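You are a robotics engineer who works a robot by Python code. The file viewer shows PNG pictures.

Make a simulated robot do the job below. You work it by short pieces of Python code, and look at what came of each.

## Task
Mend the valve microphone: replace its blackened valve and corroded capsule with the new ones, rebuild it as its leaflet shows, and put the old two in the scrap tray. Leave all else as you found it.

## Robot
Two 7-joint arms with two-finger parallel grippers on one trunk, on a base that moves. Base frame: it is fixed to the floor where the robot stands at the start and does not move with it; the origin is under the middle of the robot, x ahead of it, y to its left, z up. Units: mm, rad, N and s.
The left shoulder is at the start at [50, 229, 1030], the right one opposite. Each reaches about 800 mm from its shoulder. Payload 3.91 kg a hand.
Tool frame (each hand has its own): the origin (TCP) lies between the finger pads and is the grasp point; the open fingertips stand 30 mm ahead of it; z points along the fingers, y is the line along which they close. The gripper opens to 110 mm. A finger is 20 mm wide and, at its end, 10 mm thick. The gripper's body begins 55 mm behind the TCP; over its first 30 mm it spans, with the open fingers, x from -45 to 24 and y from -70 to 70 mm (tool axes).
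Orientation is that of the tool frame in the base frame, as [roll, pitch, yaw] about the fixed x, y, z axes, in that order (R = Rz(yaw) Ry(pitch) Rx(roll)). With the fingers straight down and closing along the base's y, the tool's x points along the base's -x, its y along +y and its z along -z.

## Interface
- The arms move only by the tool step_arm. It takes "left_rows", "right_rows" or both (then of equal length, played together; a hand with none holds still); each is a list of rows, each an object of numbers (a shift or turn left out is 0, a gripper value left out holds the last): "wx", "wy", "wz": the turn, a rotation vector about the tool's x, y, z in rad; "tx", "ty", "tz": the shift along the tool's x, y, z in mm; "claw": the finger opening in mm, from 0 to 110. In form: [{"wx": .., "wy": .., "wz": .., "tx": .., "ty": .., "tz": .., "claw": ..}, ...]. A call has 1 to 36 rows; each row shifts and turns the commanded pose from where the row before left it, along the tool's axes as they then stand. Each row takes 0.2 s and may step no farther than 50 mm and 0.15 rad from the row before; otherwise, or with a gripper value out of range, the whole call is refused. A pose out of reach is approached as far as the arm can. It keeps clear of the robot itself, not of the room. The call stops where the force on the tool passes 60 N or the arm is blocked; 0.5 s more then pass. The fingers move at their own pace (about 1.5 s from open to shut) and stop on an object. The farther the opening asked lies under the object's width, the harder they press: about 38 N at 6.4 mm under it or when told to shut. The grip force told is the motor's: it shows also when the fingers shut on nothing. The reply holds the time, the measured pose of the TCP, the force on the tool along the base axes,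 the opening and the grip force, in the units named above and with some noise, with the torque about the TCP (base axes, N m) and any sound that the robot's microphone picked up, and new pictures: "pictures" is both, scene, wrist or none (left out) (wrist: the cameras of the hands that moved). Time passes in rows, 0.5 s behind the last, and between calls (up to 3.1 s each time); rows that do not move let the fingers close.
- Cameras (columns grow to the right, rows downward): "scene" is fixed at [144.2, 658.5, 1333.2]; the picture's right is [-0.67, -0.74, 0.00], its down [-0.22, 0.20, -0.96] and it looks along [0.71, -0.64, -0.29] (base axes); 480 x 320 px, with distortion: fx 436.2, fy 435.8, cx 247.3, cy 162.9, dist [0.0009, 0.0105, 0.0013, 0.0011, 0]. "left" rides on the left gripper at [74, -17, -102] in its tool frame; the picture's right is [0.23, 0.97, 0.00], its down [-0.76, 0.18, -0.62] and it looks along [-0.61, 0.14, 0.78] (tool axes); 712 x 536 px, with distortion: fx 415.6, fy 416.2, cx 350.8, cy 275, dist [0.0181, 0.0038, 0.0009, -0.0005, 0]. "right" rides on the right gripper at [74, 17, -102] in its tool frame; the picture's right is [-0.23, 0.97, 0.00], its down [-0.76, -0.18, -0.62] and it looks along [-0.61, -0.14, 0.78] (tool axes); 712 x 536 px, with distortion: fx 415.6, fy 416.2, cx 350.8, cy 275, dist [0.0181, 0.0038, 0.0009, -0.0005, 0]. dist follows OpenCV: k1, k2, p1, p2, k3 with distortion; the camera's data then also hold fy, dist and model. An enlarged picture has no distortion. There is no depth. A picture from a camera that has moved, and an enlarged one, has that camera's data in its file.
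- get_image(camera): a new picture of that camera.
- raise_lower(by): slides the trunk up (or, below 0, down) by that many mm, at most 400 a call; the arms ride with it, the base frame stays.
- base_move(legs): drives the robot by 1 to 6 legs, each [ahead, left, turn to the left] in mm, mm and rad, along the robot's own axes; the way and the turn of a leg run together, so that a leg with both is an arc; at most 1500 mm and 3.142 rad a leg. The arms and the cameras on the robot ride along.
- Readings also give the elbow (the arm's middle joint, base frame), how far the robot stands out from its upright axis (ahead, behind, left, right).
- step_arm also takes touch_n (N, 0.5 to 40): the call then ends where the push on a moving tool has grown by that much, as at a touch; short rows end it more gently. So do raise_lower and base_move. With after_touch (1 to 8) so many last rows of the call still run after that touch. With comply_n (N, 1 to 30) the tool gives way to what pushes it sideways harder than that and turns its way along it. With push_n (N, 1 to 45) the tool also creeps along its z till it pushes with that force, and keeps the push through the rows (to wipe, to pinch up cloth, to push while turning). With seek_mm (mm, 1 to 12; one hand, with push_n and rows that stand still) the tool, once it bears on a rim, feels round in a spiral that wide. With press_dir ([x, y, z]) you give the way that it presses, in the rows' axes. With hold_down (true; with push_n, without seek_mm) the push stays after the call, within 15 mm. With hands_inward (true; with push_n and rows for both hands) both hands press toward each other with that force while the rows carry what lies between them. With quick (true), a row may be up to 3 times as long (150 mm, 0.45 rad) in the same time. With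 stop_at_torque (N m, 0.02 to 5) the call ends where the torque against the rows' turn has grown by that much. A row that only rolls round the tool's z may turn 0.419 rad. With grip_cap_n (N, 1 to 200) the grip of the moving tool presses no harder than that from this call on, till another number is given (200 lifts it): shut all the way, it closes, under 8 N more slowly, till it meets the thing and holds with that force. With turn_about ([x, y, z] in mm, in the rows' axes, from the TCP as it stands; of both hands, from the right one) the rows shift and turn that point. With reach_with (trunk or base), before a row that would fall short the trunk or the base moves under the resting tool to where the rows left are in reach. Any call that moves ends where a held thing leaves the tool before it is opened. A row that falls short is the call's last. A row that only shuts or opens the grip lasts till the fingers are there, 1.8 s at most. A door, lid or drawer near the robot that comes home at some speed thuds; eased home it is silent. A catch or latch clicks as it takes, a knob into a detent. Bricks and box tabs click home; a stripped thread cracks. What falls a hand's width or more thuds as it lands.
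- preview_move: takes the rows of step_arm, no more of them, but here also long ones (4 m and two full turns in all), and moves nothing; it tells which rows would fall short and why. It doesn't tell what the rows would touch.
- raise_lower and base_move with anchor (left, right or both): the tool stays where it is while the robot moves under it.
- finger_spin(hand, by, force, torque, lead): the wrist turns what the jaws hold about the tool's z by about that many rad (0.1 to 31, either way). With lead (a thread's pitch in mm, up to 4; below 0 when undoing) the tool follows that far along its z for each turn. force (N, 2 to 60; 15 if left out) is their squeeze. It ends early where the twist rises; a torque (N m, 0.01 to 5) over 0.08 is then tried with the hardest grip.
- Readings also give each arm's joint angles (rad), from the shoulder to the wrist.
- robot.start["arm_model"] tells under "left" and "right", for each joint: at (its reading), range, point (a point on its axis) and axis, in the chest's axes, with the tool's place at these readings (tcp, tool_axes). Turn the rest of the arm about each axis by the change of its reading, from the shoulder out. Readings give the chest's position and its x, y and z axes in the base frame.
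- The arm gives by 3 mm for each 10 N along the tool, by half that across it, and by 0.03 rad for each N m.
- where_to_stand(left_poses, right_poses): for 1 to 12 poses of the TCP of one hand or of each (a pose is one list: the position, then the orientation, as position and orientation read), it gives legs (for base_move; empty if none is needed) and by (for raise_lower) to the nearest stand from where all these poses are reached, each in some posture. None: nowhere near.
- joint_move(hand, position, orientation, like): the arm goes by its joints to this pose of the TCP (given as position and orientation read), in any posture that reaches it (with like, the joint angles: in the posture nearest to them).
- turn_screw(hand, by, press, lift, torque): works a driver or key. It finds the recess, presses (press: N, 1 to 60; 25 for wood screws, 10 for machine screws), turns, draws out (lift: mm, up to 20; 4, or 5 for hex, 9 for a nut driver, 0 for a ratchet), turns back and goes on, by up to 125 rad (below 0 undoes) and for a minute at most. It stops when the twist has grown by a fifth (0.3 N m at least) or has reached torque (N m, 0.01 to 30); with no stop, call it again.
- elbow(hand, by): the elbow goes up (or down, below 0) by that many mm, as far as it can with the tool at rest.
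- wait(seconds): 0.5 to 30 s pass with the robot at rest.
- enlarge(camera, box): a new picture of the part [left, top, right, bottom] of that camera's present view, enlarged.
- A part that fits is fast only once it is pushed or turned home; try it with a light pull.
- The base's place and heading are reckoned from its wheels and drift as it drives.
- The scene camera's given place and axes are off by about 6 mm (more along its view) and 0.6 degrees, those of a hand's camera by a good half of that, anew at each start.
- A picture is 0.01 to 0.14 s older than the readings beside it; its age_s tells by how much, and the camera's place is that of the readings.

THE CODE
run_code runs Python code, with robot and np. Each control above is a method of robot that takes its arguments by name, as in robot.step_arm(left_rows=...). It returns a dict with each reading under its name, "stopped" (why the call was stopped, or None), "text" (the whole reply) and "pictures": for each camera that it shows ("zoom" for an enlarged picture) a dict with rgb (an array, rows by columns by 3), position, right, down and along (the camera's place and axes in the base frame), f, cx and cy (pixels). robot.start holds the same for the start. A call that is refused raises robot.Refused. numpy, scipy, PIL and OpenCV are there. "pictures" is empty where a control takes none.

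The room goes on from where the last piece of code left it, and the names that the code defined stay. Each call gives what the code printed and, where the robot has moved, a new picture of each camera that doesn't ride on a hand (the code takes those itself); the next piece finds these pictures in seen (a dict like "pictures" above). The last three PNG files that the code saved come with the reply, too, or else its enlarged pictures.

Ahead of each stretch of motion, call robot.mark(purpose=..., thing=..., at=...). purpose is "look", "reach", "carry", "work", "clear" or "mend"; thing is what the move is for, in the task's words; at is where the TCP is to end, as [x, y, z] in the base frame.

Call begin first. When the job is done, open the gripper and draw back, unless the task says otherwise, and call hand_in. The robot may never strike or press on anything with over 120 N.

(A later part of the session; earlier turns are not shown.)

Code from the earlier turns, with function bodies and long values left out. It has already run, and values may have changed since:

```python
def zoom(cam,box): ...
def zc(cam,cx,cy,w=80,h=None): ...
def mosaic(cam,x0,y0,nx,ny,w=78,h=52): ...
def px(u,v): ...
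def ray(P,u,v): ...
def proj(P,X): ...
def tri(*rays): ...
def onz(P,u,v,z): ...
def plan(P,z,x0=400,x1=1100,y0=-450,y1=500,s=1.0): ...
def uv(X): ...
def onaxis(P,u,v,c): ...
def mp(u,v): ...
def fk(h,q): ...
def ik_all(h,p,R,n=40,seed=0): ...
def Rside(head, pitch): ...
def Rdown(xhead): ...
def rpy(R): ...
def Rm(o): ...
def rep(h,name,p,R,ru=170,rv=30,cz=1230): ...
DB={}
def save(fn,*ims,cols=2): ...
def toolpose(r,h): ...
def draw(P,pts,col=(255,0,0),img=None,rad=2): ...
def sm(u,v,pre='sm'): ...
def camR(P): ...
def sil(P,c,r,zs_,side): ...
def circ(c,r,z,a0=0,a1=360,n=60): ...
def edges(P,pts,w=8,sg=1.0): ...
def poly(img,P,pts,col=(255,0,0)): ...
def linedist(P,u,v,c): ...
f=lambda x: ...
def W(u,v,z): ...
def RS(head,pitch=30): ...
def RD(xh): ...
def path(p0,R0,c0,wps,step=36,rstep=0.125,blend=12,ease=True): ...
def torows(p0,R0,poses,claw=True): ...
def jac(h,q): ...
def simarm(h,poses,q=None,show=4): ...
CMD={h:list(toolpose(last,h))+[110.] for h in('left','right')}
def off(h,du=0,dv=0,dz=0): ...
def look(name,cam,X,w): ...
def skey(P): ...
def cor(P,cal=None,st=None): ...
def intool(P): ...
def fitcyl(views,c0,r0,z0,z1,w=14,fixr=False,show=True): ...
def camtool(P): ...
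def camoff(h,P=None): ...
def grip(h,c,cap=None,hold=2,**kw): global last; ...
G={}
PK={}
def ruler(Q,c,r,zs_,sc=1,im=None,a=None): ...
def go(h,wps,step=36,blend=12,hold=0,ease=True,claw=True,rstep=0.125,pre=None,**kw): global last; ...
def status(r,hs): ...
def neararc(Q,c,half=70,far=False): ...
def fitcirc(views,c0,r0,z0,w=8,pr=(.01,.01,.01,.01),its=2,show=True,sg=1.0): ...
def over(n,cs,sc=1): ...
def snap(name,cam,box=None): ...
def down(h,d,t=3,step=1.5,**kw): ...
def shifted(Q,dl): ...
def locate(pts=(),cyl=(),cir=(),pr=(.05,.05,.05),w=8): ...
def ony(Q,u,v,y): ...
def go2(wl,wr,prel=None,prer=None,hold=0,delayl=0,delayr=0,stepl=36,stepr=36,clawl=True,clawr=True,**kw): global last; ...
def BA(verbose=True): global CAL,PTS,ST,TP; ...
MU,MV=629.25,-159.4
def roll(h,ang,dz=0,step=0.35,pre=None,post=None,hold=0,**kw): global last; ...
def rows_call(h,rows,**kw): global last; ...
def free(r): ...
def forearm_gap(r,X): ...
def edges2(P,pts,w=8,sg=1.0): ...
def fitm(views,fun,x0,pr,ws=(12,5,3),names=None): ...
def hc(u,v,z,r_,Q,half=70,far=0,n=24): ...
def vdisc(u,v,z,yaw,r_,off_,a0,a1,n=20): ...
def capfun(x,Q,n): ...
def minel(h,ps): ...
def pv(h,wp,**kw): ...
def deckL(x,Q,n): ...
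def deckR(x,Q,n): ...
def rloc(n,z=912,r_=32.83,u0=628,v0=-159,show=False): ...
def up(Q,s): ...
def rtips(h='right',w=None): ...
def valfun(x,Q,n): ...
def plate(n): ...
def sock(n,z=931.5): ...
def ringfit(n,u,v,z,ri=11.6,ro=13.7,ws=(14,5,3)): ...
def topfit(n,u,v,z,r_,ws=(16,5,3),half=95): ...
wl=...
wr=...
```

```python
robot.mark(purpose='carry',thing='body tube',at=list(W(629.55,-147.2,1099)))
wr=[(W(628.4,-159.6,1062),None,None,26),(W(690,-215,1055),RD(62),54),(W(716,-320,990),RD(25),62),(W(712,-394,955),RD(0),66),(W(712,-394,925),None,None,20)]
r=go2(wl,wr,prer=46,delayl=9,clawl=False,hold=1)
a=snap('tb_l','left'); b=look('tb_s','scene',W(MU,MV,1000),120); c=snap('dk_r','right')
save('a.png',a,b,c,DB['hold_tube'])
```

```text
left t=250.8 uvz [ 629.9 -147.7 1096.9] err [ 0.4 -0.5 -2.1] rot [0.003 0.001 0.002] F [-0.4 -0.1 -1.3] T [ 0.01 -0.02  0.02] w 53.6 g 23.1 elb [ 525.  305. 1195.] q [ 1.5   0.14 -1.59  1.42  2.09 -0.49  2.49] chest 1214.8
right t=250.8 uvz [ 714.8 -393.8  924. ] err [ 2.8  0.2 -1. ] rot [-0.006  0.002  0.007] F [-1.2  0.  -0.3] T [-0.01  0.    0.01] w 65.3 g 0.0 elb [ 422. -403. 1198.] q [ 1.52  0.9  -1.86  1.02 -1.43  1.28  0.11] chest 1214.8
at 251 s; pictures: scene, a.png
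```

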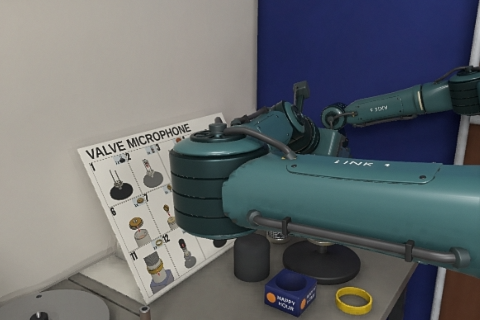

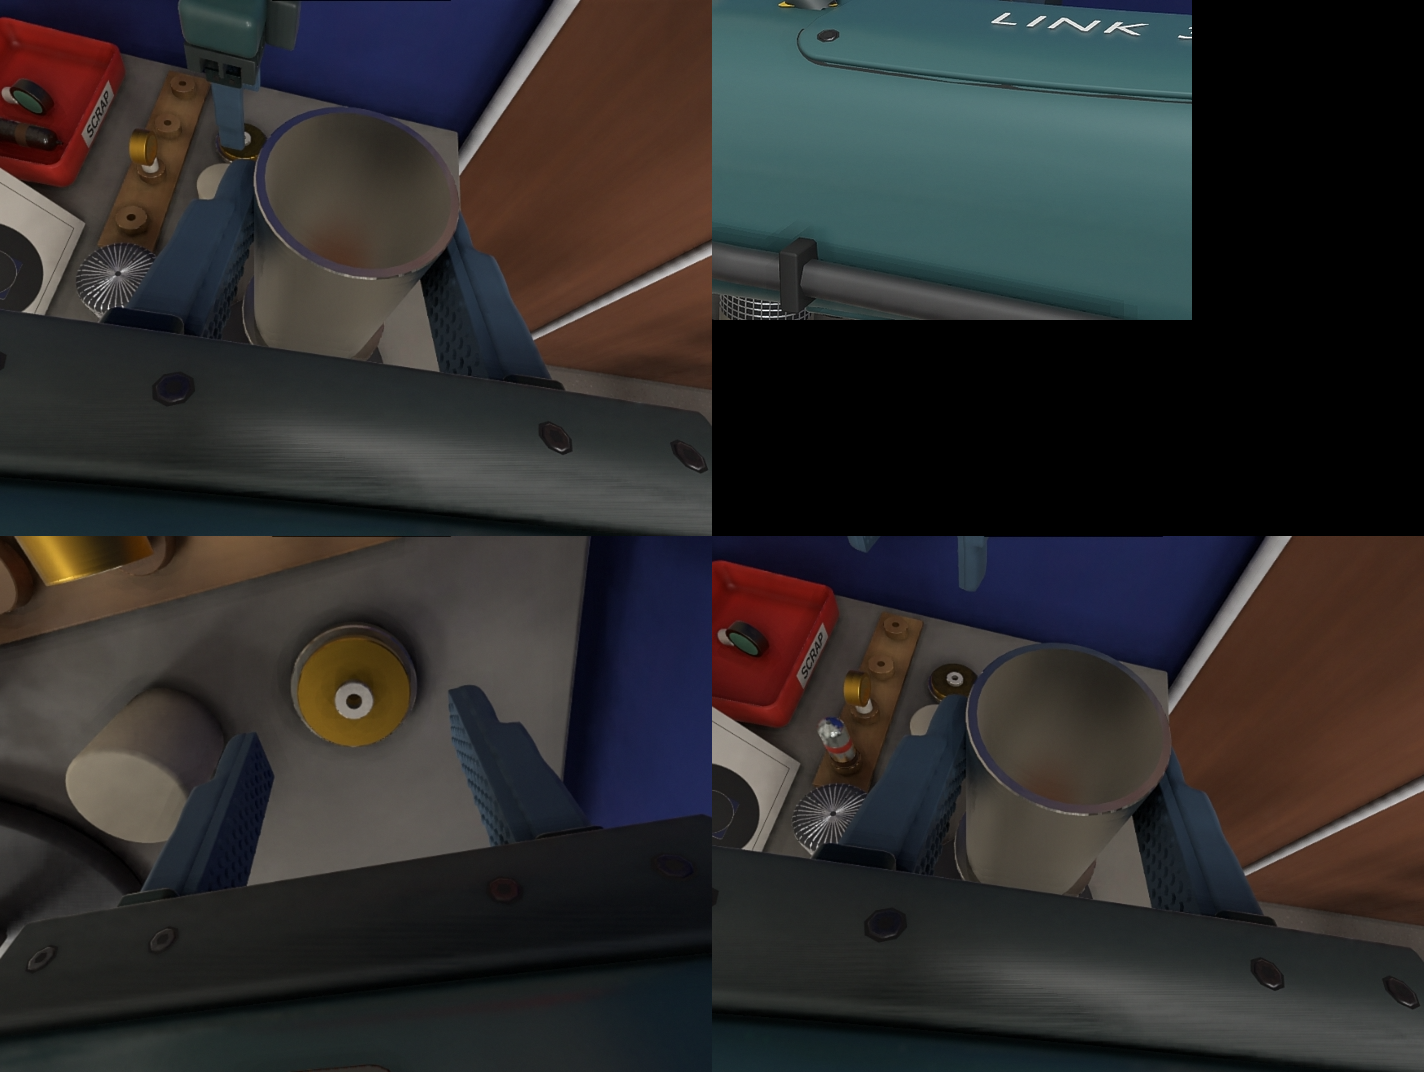

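```python
r=go('left',[(W(629.55,-147.2,1085),None,None,5),(W(629.55,-147.2,1001),None,None,14),(W(629.55,-147.2,988),None,None,2)],blend=0.5,ease=False,claw=False,touch_n=5)
a=snap('tb_l2','left'); b=look('tb_s2','scene',W(MU,MV,950),120)
save('a.png',a,DB['hold_tube0'],b)
```

```text
left t=256.7 uvz [ 630.3 -147.6  990.4] err [ 0.8 -0.4  0. ] rot [ 0.002 -0.     0.001] F [0.3 0.2 0.3] T [-0.03 -0.    0.  ] w 53.6 g 22.5 elb [ 511.  296. 1116.] q [ 1.24  0.11 -1.58  1.31  2.06 -0.46  2.25] chest 1217.4
  >> ["stopped in row 16 (left hand): the force on the tool changed by as much as was asked; the commanded pose now lies on the row's line, as far along as the tool got"]
at 257 s; pictures: scene, a.png
```

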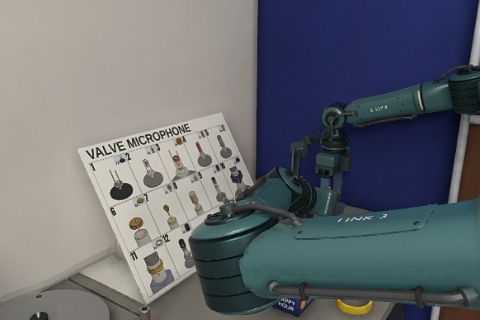

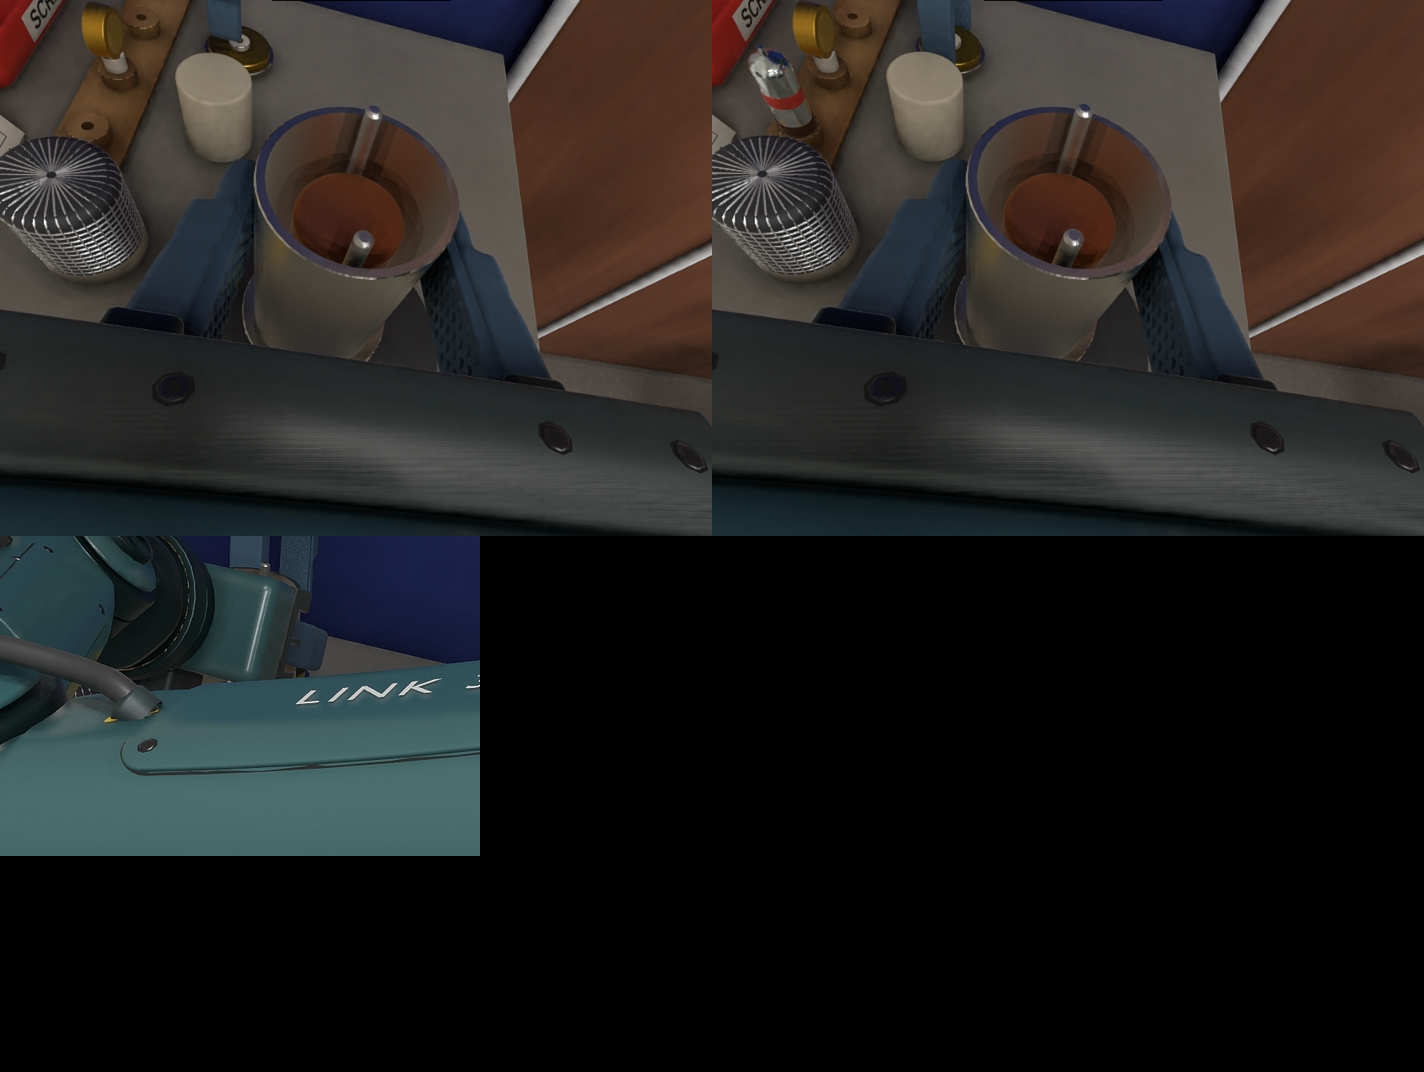

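```python
CMD['left'][0]=W(629.55,-147.2,991.5)
def deckfun(zb):
    return lambda x,Q,n:[hc(x[0],x[1],zb+14.6,x[2],Q,175,0,24),hc(x[0],x[1],zb+10.2,x[3],Q,100,1,30),hc(x[0],x[1],zb+14.6,3.3,Q,175,0,16)]
a=look('dk_z','right',W(712,-394,860),200)
x,i1=fitm(['dk_z'],deckfun(850),[712,-394,7.8,24],[.01,.01,.3,.3],ws=(14,5,3))
x2,i2=fitm(['put_deck'],deckfun(851.5),[712,-394,7.8,24],[.01,.01,.3,.3],ws=(5,3,2))
x3,i3=fitm(['hold_deck'],deckfun(1070.4-30.8),[630.5,-158.5,7.8,24],[.01,.01,.3,.3],ws=(5,3,2))
save('a.png',i1[0],i2[0],i3[0])
```

```text
fit [ 711.98 -393.67    8.1    23.95] med res 0.07
fit [ 711.73 -393.92    8.13   23.96] med res 0.09
fit [ 630.09 -158.49    8.05   24.08] med res 0.11
at 257 s; pictures: a.png
```

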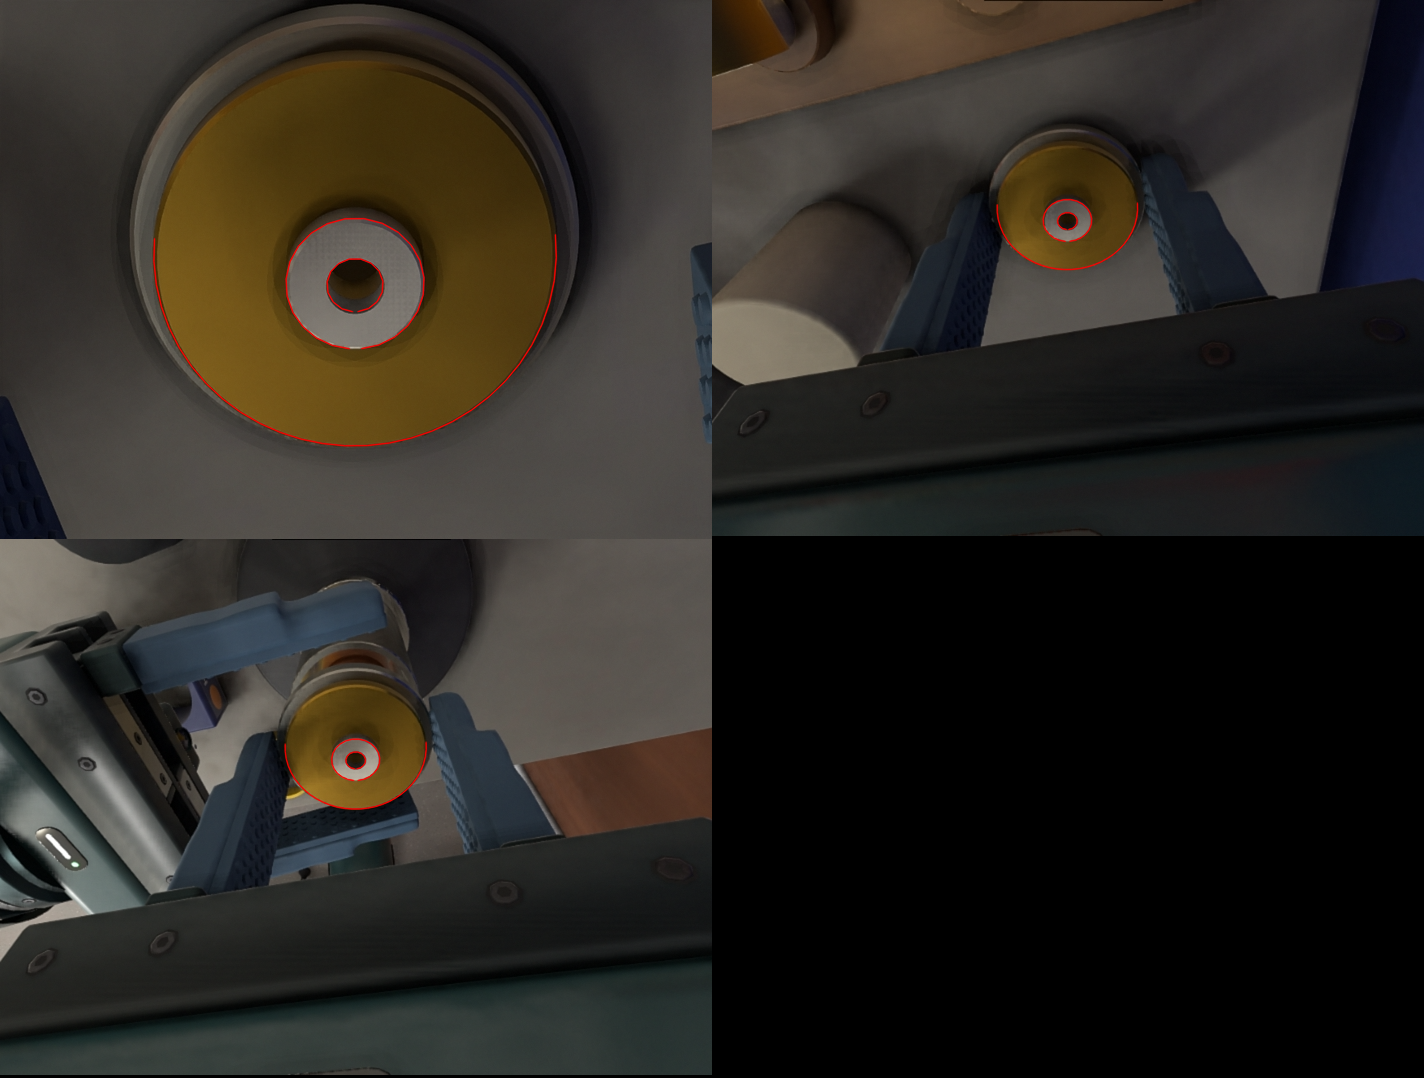

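```python
wl=[(W(629.55,-120,1000),RS(-90,18),None,14),(W(629.55,-85,1000),RS(-90,8),None,18)]
pv('left',wl)
robot.mark(purpose='reach',thing='deck',at=list(W(712,-393.7,881)))
r=go2(wl,[(W(712,-393.7,890),None,62,16),(W(712,-393.7,881),None,62,5)],prel=72,hold=0,grip_cap_n=200)
r=grip('right',38,cap=200,hold=1)
a=look('dk_h','right',W(712,-394,860),240); b=snap('tb_l3','left')
x,i1=fitm(['dk_h'],deckfun(850),[712,-394,7.8,24],[.01,.01,.3,.3],ws=(14,5,3))
save('a.png',i1[0],b)
```

```text
elbow v [302. 315. 327. 339. 348. 349.] 
j4 [1.32 1.35 1.38 1.41 1.42 1.42]
6 every row is in reach
left t=259.0 uvz [628.7 -85.3 999.6] err [-0.9 -0.3 -0.4] rot [ 0.002 -0.001  0.005] F [ 0.4  0.4 -0.8] T [ 0.02 -0.01 -0.02] w 71.5 g 0.1 elb [ 458.  352. 1034.] q [ 0.91  0.28 -1.23  1.42  2.22 -0.57  1.81] chest 1217.4
right t=259.0 uvz [ 715.4 -394.   880.7] err [ 3.4 -0.3 -0.3] rot [-0.006 -0.     0.007] F [ 1.  -0.6 -1. ] T [-0.01 -0.02  0.02] w 62.2 g 0.0 elb [ 438. -393. 1181.] q [ 1.42  0.85 -1.85  0.94 -1.42  1.19  0.07] chest 1217.4
right t=259.7 uvz [ 715.4 -394.   880.8] err [ 3.4 -0.3 -0.2] rot [-0.006 -0.     0.007] F [-0.   0.6  1.5] T [-0.04  0.02  0.02] w 52.6 g 37.5 elb [ 438. -393. 1181.] q [ 1.42  0.85 -1.85  0.94 -1.42  1.19  0.07] chest 1217.4
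fit [ 711.26 -393.72    8.12   24.02] med res 0.06
at 260 s; pictures: scene, a.png
```

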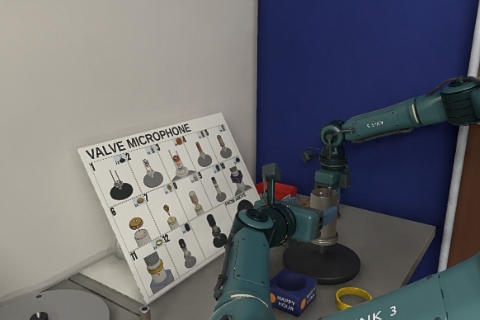

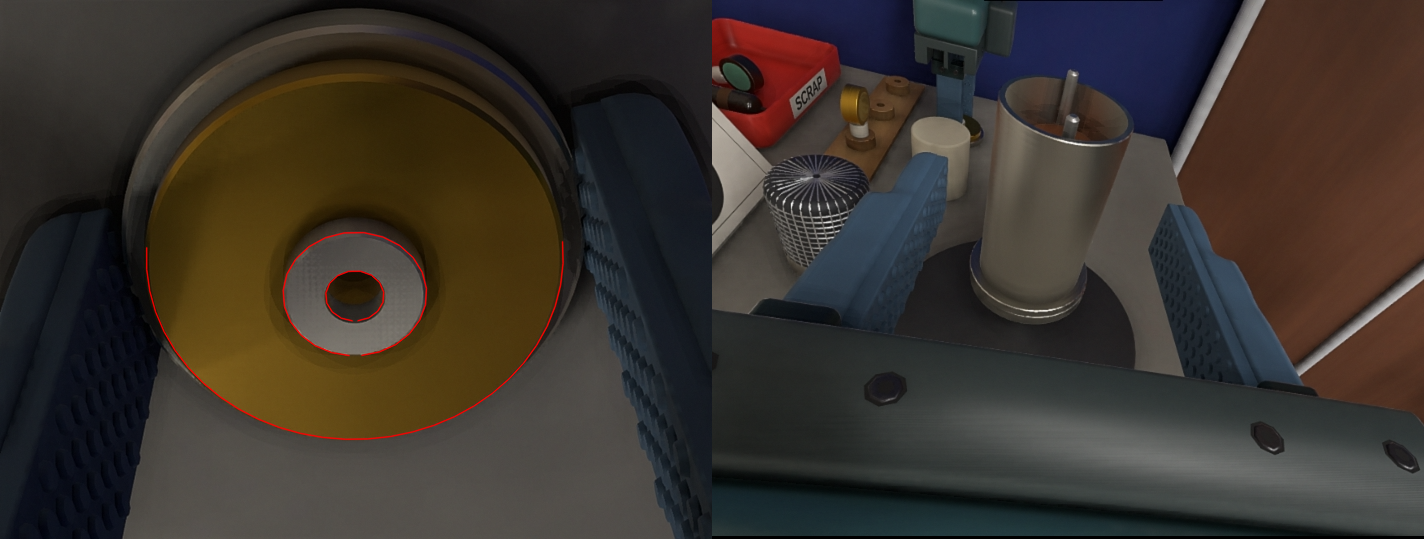

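```python
wr=[(W(712,-393.7,925),None,None,22),(W(712,-300,1010),None,None),(W(672,-215,1064),None,None),(W(629.8,-159.2,1064),None,None,26),(W(629.8,-159.2,1053),None,None,10)]
if pv('right',wr):
    robot.mark(purpose='carry',thing='deck',at=list(W(629.8,-159.2,1041)))
    r=go('right',wr,claw=False,hold=1)
    a=look('dk_r1','right',W(MU,MV,1020),260); b=look('dk_l1','left',W(MU,MV,1020),200); c=snap('dk_r1f','right'); d=look('dk_s1','scene',W(MU,MV,1020),80)
    save('a.png',a,b,c,d)
```

```text
elbow v [-399. -404. -407. -408. -406. -403. -402. -401. -398. -396. -394. -391. -390. -390.] 
j4 [0.97 1.01 1.06 1.15 1.23 1.28 1.37 1.47 1.55 1.63 1.71 1.77 1.79 1.79]
14 every row is in reach
right t=262.9 uvz [ 630.5 -158.9 1052.3] err [ 0.7  0.3 -0.7] rot [-0.006 -0.     0.007] F [-0.6  0.7 -0.8] T [0.01 0.03 0.01] w 52.6 g 38.3 elb [ 438. -390. 1264.] q [ 1.78  0.82 -1.78  1.78 -1.44  1.49  0.94] chest 1220.0
at 263 s; pictures: scene, a.png
```

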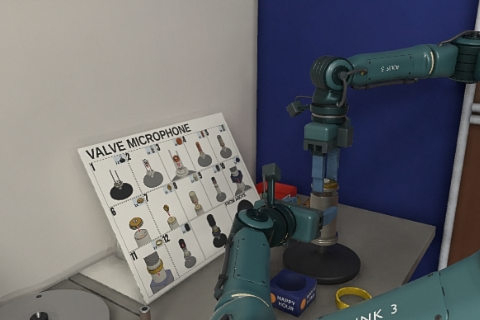

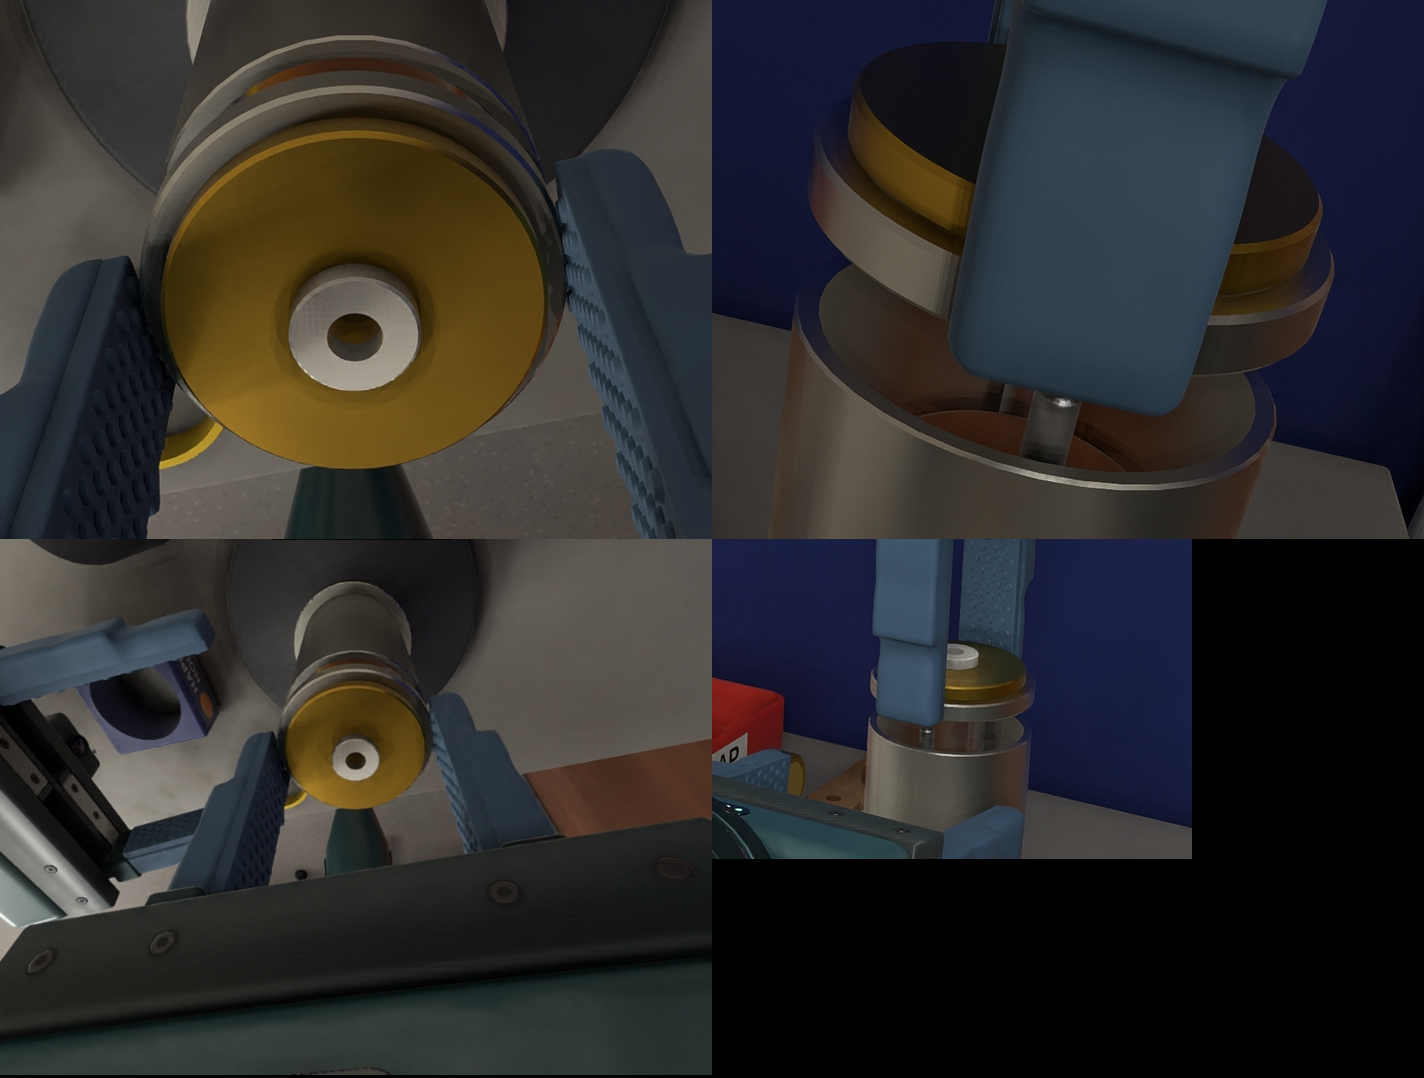

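```python
def arcs(u,v,z,r_,Q,a0,a1,n=14):
    """arc by angle (deg) from the direction toward the camera"""
    c=W(u,v,0); d=Q['position']-c; a=np.arctan2(d[1],d[0]); t=a+np.radians(np.linspace(a0,a1,n))
    return np.c_[c[0]+r_*np.cos(t),c[1]+r_*np.sin(t),np.full(n,z)]
def sides(u,v,z0,z1,r_,Q,n=8,which=(-1,1)):
    c=W(u,v,0); d=Q['position']-c; D=np.hypot(d[0],d[1]); a=np.arctan2(d[1],d[0]); b=np.arccos(r_/D)
    return [np.c_[np.full(n,c[0]+r_*np.cos(a+s*b)),np.full(n,c[1]+r_*np.sin(a+s*b)),np.linspace(z0,z1,n)] for s in which]
# left: tube
xt,i1=fitm(['dk_l1'],lambda x,Q,n:sides(x[0],-159.2,990,1008,x[1],Q)+[arcs(x[0],-159.2,x[2],24.9,Q,-80,80,24)],[629.5,27.3,1010.8],[.01,.1,.1],ws=(10,4,2))
xd,i2=fitm(['dk_l1'],lambda x,Q,n:sides(x[0],-159.2,x[2]+1,x[2]+4.5,x[1],Q,5)+[arcs(x[0],-159.2,x[2]+.3,x[1],Q,-50,-27,8),arcs(x[0],-159.2,x[2]+.3,x[1],Q,35,45,4)],[629.5,27.3,1022.2],[.01,.1,.1],ws=(12,4,2))
xr,i3=fitm(['dk_l1'],lambda x,Q,n:sides(x[0],-139.1,1008.5,1014,x[1],Q,6),[629.5,2.5],[.01,.1],ws=(10,4,2))
xd2,i4=fitm(['dk_r1'],deckfun(1022.2),[629.3,-159.2,8.1,24],[.01,.01,.3,.3],ws=(14,5,3))
xt2,i5=fitm(['dk_r1'],lambda x,Q,n:[arcs(x[0],x[1],1010.8,24.9,Q,-35,35,16)]+sides(x[0],x[1],975,1003,27.3,Q),[629.3,-159.2],[.01,.01],ws=(8,4,2))
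save('a.png',i1[0],i2[0],i3[0],i5[0])
```

```text
fit [ 629.86   27.15 1009.81] med res 0.04
fit [ 629.61   27.16 1022.34] med res 0.02
fit [629.05   2.43] med res 0.00
fit [ 629.17 -159.17    8.05   24.05] med res 0.06
fit [ 629.35 -159.05] med res 0.07
at 263 s; pictures: a.png
```

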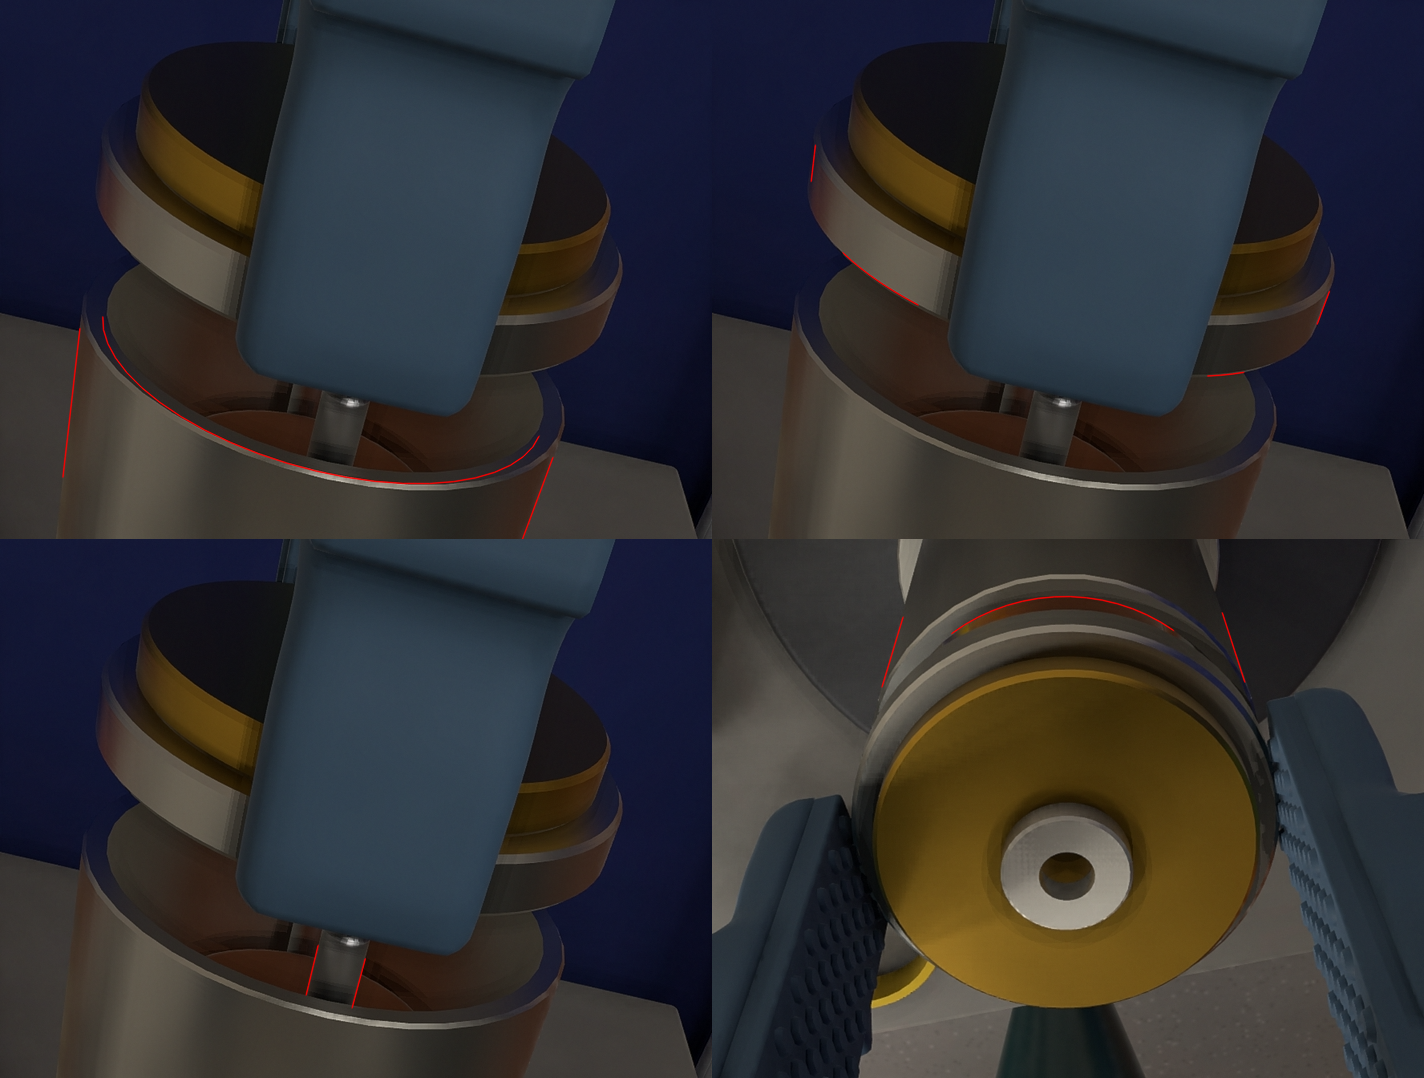

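```python
r=down('right',15,t=4,step=1.2)
a=look('dk_r2','right',W(MU,MV,1020),260); b=look('dk_l2','left',W(MU,MV,1020),200)
xd,i2=fitm(['dk_l2'],lambda x,Q,n:sides(x[0],-159.2,x[2]+1,x[2]+4.5,x[1],Q,5)+[arcs(x[0],-159.2,x[2]+.3,x[1],Q,-50,-27,8),arcs(x[0],-159.2,x[2]+.3,x[1],Q,35,45,4)],[629.5,27.3,CMD['right'][0][2]-30.7],[.01,.1,.1],ws=(12,4,2))
save('a.png',a,i2[0])
```

```text
right t=264.9 uvz [ 630.6 -159.3 1045.3] err [ 0.8 -0.1  0. ] rot [-0.006 -0.     0.007] F [ 1.1  0.6 -0.9] T [ 0.    0.02 -0.02] w 52.6 g 38.1 elb [ 441. -389. 1263.] q [ 1.78  0.82 -1.79  1.78 -1.45  1.48  0.94] chest 1219.9
  >> ["stopped in row 7 (right hand): the force on the tool changed by as much as was asked; the commanded pose now lies on the row's line, as far along as the tool got"]
fit [ 629.48   27.28 1014.39] med res 0.02
at 265 s; pictures: scene, a.png
```

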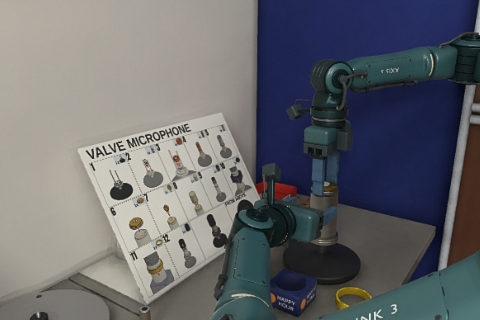

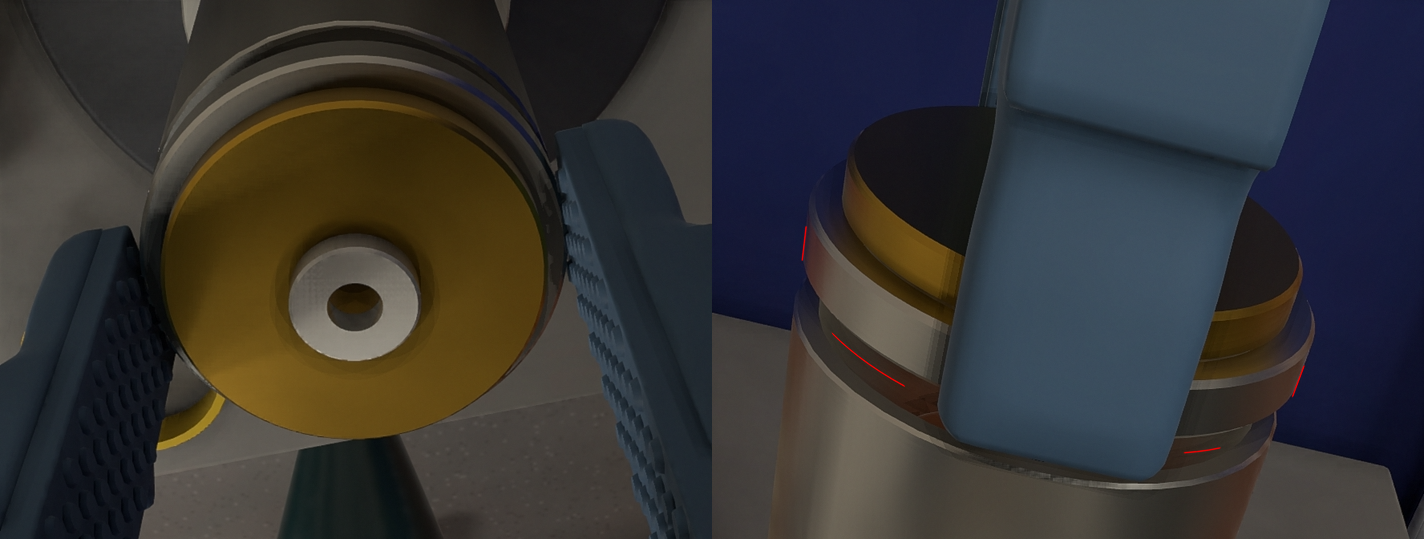

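```python
dfun=lambda x,Q,n:sides(x[0],-159.2,x[2]+1,x[2]+4.5,x[1],Q,5)+[arcs(x[0],-159.2,x[2]+.3,x[1],Q,-50,-27,8),arcs(x[0],-159.2,x[2]+.3,x[1],Q,35,45,4)]
xd,i2=fitm(['dk_l2'],dfun,[629.6,27.3,1016.7],[.01,.1,.1],ws=(10,4,2))
for n,P in DB.items():
    print(n,P['cam'][0],int(P['f']),(np.round(uv(P['cmd'][0])).astype(int).tolist() if 'cmd' in P else ''),end=' | ')
```

```text
fit [ 629.5    27.29 1016.2 ] med res 0.03
L1 l 415  | R1 r 415  | L2 l 415  | R2 r 415  | R2rack r 2039  | R2mic r 1450  | L2mic l 1611  | L2rack l 1882  | R2leaf r 1547  | R2leafb r 1794  | L2leaf l 1360  | L2nb l 1151  | R2nb r 1257  | F_left_0 l 1668  | F_left_1 l 1726  | F_right_0 r 1663  | F_right_1 r 1731  | scr_left_0 l 2490  | scr_left_1 l 2492  | scr_left_2 l 2505  | scr_right_0 r 2505  | scr_right_1 r 2493  | scr_right_2 r 2480  | scr_right_3 r 2505  | ZL l 1320  | ZR r 1858  | z4 l 2971  | z2 r 3711  | L0 l 415  | R0 r 415  | ZS s 1991  | z3 s 3488  | z1 s 3486  | S s 436  | sm00 s 2675  | sm01 s 2675  | sm02 s 2683  | sm03 s 2680  | sm10 s 2678  | sm11 s 2679  | sm12 s 2680  | sm13 s 2683  | sm20 s 2683  | sm21 s 2679  | sm22 s 2683  | sm23 s 2686  | sn00 s 2679  | sn01 s 2679  | sn02 s 2683  | sn10 s 2683  | sn11 s 2683  | sn12 s 2683  | t r 415  | Sfoam s 1641  | Sflag s 1993  | Sbase s 1993  | L3 l 415  | tmp l 415 [630, -85, 1000] | L3z l 873  | L3a l 1874  | L3b l 2141  | L3c l 1853  | L3d l 2478  | L3foam l 873  | L4 l 415  | Rg r 1450  | hold_foam l 415  | Sgr s 1549  | L5 l 415  | L5z l 1140  | hold_ring0 l 415  | t1 s 1884  | L6 l 415 [630, -143, 988] | L6z l 1140 [630, -143, 988] | hold_ring l 415 [630, -143, 1126] | put_ring l 415 [526, -52, 875] | L7 l 415 [630, -88, 984] | L7z l 988 [630, -88, 984] | L8 l 415 [630, -147, 949] | L8z l 899 [630, -147, 949] | hold_flag l 415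 [630, -147, 1129] | Rg2 r 1560 [435, -50, 1429] | Sb2 s 1905  | put_flag l 415 [618, 2, 877] | Sgr2 s 1223  | pfz l 989 [618, 2, 877] | L9 l 415 [630, -100, 1080] | L9z l 989 [630, -100, 1080] | hold_grille0 l 415 [630, -152, 1054] | hold_grille l 415 [630, -152, 1054] | t2 l 1852 [630, -152, 1050] | t3 s 2325  | t0 r 415 [628, -158, 967] | R3 r 415 [435, -50, 1429] | R3a r 2949 [435, -50, 1429] | R3b r 2978 [435, -50, 1429] | R3c r 2962 [435, -50, 1429] | L10 l 415 [630, -146, 1005] | L10z l 988 [630, -146, 1005] | R4 r 415 [629, -160, 1140] | R4z r 988 [629, -160, 1140] | R4a r 2295 [629, -160, 1140] | R4b r 2280 [629, -160, 1140] | Sf s 2096  | R5 r 415 [629, -159, 1070] | R5z r 899 [629, -159, 1070] | L11z l 989 [630, -146, 1007] | S5 s 2617  | hold_grilleR0 r 415 [629, -159, 1070] | hold_grilleR r 415 [629, -159, 1086] | L12z l 989 [630, -146, 1007] | Sb3 s 2620  | L13z l 988 [631, -146, 1036] | S6 s 2581  | L14z l 988 [631, -146, 1038] | hold_grilleR1 r 415 [629, -159, 1102] | L15z l 988 [631, -146, 1038] | hold_grilleR2 r 415 [629, -159, 1122] | L16z l 988 [631, -146, 1038] | L17z l 988 [631, -146, 1038] | L18z l 988 [631, -146, 1038] | L18y l 2466 [631, -146, 1038] | L19z l 988 [631, -146, 1038] | L19y l 2466 [631, -146, 1038] | L20z l 988 [631, -146, 1038] | L20y l 2466 [631, -146, 1038] | Sw s 537  | R6 r 415 [629, -159, 1111] | hold_grilleR3 r 415 [629, -159, 1111] | L21 l 708 [631, -146, 1038] | S7 s 2581  | put_grille r 415 [757, -207, 906] | pgz r 1855 [757, -207, 906] | R7 r 415 [630, -159, 1142] | R7z r 1140 [630, -159, 1142] | hold_cap0 r 415 [630, -158, 1100] | hold_cap r 415 [630, -158, 1112] | L22 l 708 [631, -146, 1038] | put_cap r 415 [708, -305, 900] | L23 l 781 [631, -146, 1038] | S8 s 2966  | Rv1 r 1503 [708, -305, 900] | Rc1 r 1756 [708, -305,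 900] | R8 r 415 [630, -158, 1134] | R8z r 1558 [630, -158, 1134] | hold_ocaps0 r 415 [630, -159, 1100] | hold_ocaps0z r 1559 [630, -159, 1100] | hold_ocaps r 415 [630, -159, 1118] | L24 l 781 [631, -146, 1038] | R9 r 415 [886, -380, 903] | R10 r 415 [886, -380, 894] | R11 r 415 [630, -159, 1096] | R11z r 1140 [630, -159, 1096] | L25 l 573 [631, -146, 1038] | S9 s 3869  | hold_deck0 r 415 [630, -158, 1070] | L26 l 743 [631, -146, 1038] | hold_deck r 415 [630, -158, 1070] | L27 l 415 [630, -147, 992] | L27z l 1140 [630, -147, 992] | R12 r 415 [712, -394, 888] | put_deck r 415 [712, -394, 882] | hold_tube0 l 415 [630, -147, 992] | hold_tube l 415 [630, -147, 1106] | R13 r 750 [715, -330, 1060] | S10 s 2082  | R14 r 415 [628, -159, 1052] | R14z r 1140 [628, -159, 1052] | S11 s 1744  | S12 s 4645  | hold_shield0 r 415 [629, -159, 992] | hold_shield0z r 1140 [629, -159, 992] | hold_shield r 415 [629, -159, 1006] | S13 s 2096  | put_shield r 415 [757, -138, 920] | S14 s 2322  | R15 r 415 [629, -159, 1015] | R15z r 1140 [629, -159, 1015] | S15 s 2325  | S16 s 1884  | hold_damper0 r 415 [628, -158, 967] | hold_damper0z r 1481 [628, -158, 967] | hold_damper r 415 [628, -158, 979] | S17 s 2994  | put_damper r 415 [702, -257, 886] | S18 s 2620  | R16 r 415 [628, -158, 1020] | R16z r 1140 [628, -158, 1020] | hold_ovalve0 r 415 [628, -158, 980] | hold_ovalve0z r 1481 [628, -158, 980] | S19a s 1604  | hold_ovalve r 415 [628, -158, 992] | S19 s 1604  | hold_ovalvez r 1480 [628, -158, 992] | S20 s 5239  | S21 s 5239  | R17 r 415 [886, -344, 904] | R18 r 415 [886, -344, 896] | R19 r 415 [784, -277, 957] | R19z r 1481 [784, -277, 957] | S22 s 2994  | S23 s 5170  | hold_nvalve0z r 1481 [783, -279, 914] | hold_nvalvez r 1480 [783, -279, 928] | V1 r 1480 [628, -158, 992] | S24 s 5239  | V2 r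 1481 [628, -159, 980] | S25 s 5239  | V3 r 1481 [628, -159, 973] | S26 s 5239  | S27 s 5239  | D1 r 1741 [702, -257, 909] | D2 r 1481 [628, -159, 1022] | S28 s 4645  | D2f r 415 [628, -159, 1022] | D2p r 1140 [628, -159, 1022] | D3 r 1481 [628, -159, 964] | S29 s 4645  | H1 r 1480 [757, -138, 958] | S30 s 2620  | H2 r 1481 [628, -159, 1092] | S31 s 4645  | H2f r 415 [628, -159, 1092] | H3 r 1140 [628, -159, 1086] | S32 s 2325  | sh_r r 1346 [628, -159, 1086] | sh_s s 2581  | sh_rf r 415 [628, -159, 1086] | sh_l l 415 [724, 56, 942] | sh_r2 r 2490 [628, -159, 1086] | sh_s2 s 3486  | sh_r3 r 1481 [628, -160, 994] | sh_s3 s 2082  | sh_s4 s 2082  | sh_r4 r 1851 [628, -160, 992] | tb_l l 415 [630, -147, 1099] | tb_s s 1743  | dk_r r 415 [712, -394, 925] | tb_l2 l 415 [630, -147, 990] | tb_s2 s 1743  | dk_z r 1481 [712, -394, 925] | dk_h r 1234 [712, -394, 881] | tb_l3 l 415 [630, -85, 1000] | dk_r1 r 1140 [630, -159, 1053] | dk_l1 l 1482 [630, -85, 1000] | dk_r1f r 415 [630, -159, 1053] | dk_s1 s 2581  | dk_r2 r 1140 [630, -159, 1045] | dk_l2 l 1482 [630, -85, 1000] |
at 265 s; pictures: none, as the robot has not moved
```

```python
save('a.png',DB['R8z'],DB['hold_ocaps0z'],DB['L23'],DB['R11z'])
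save('b.png',DB['L12z'],DB['L13z'],DB['L14z'],DB['L20z'])
save('c.png',DB['R2leaf'],DB['R2leafb'],DB['L2leaf'],DB['R14z'])
```

```text
at 265 s; pictures: a.png, b.png, c.png
```

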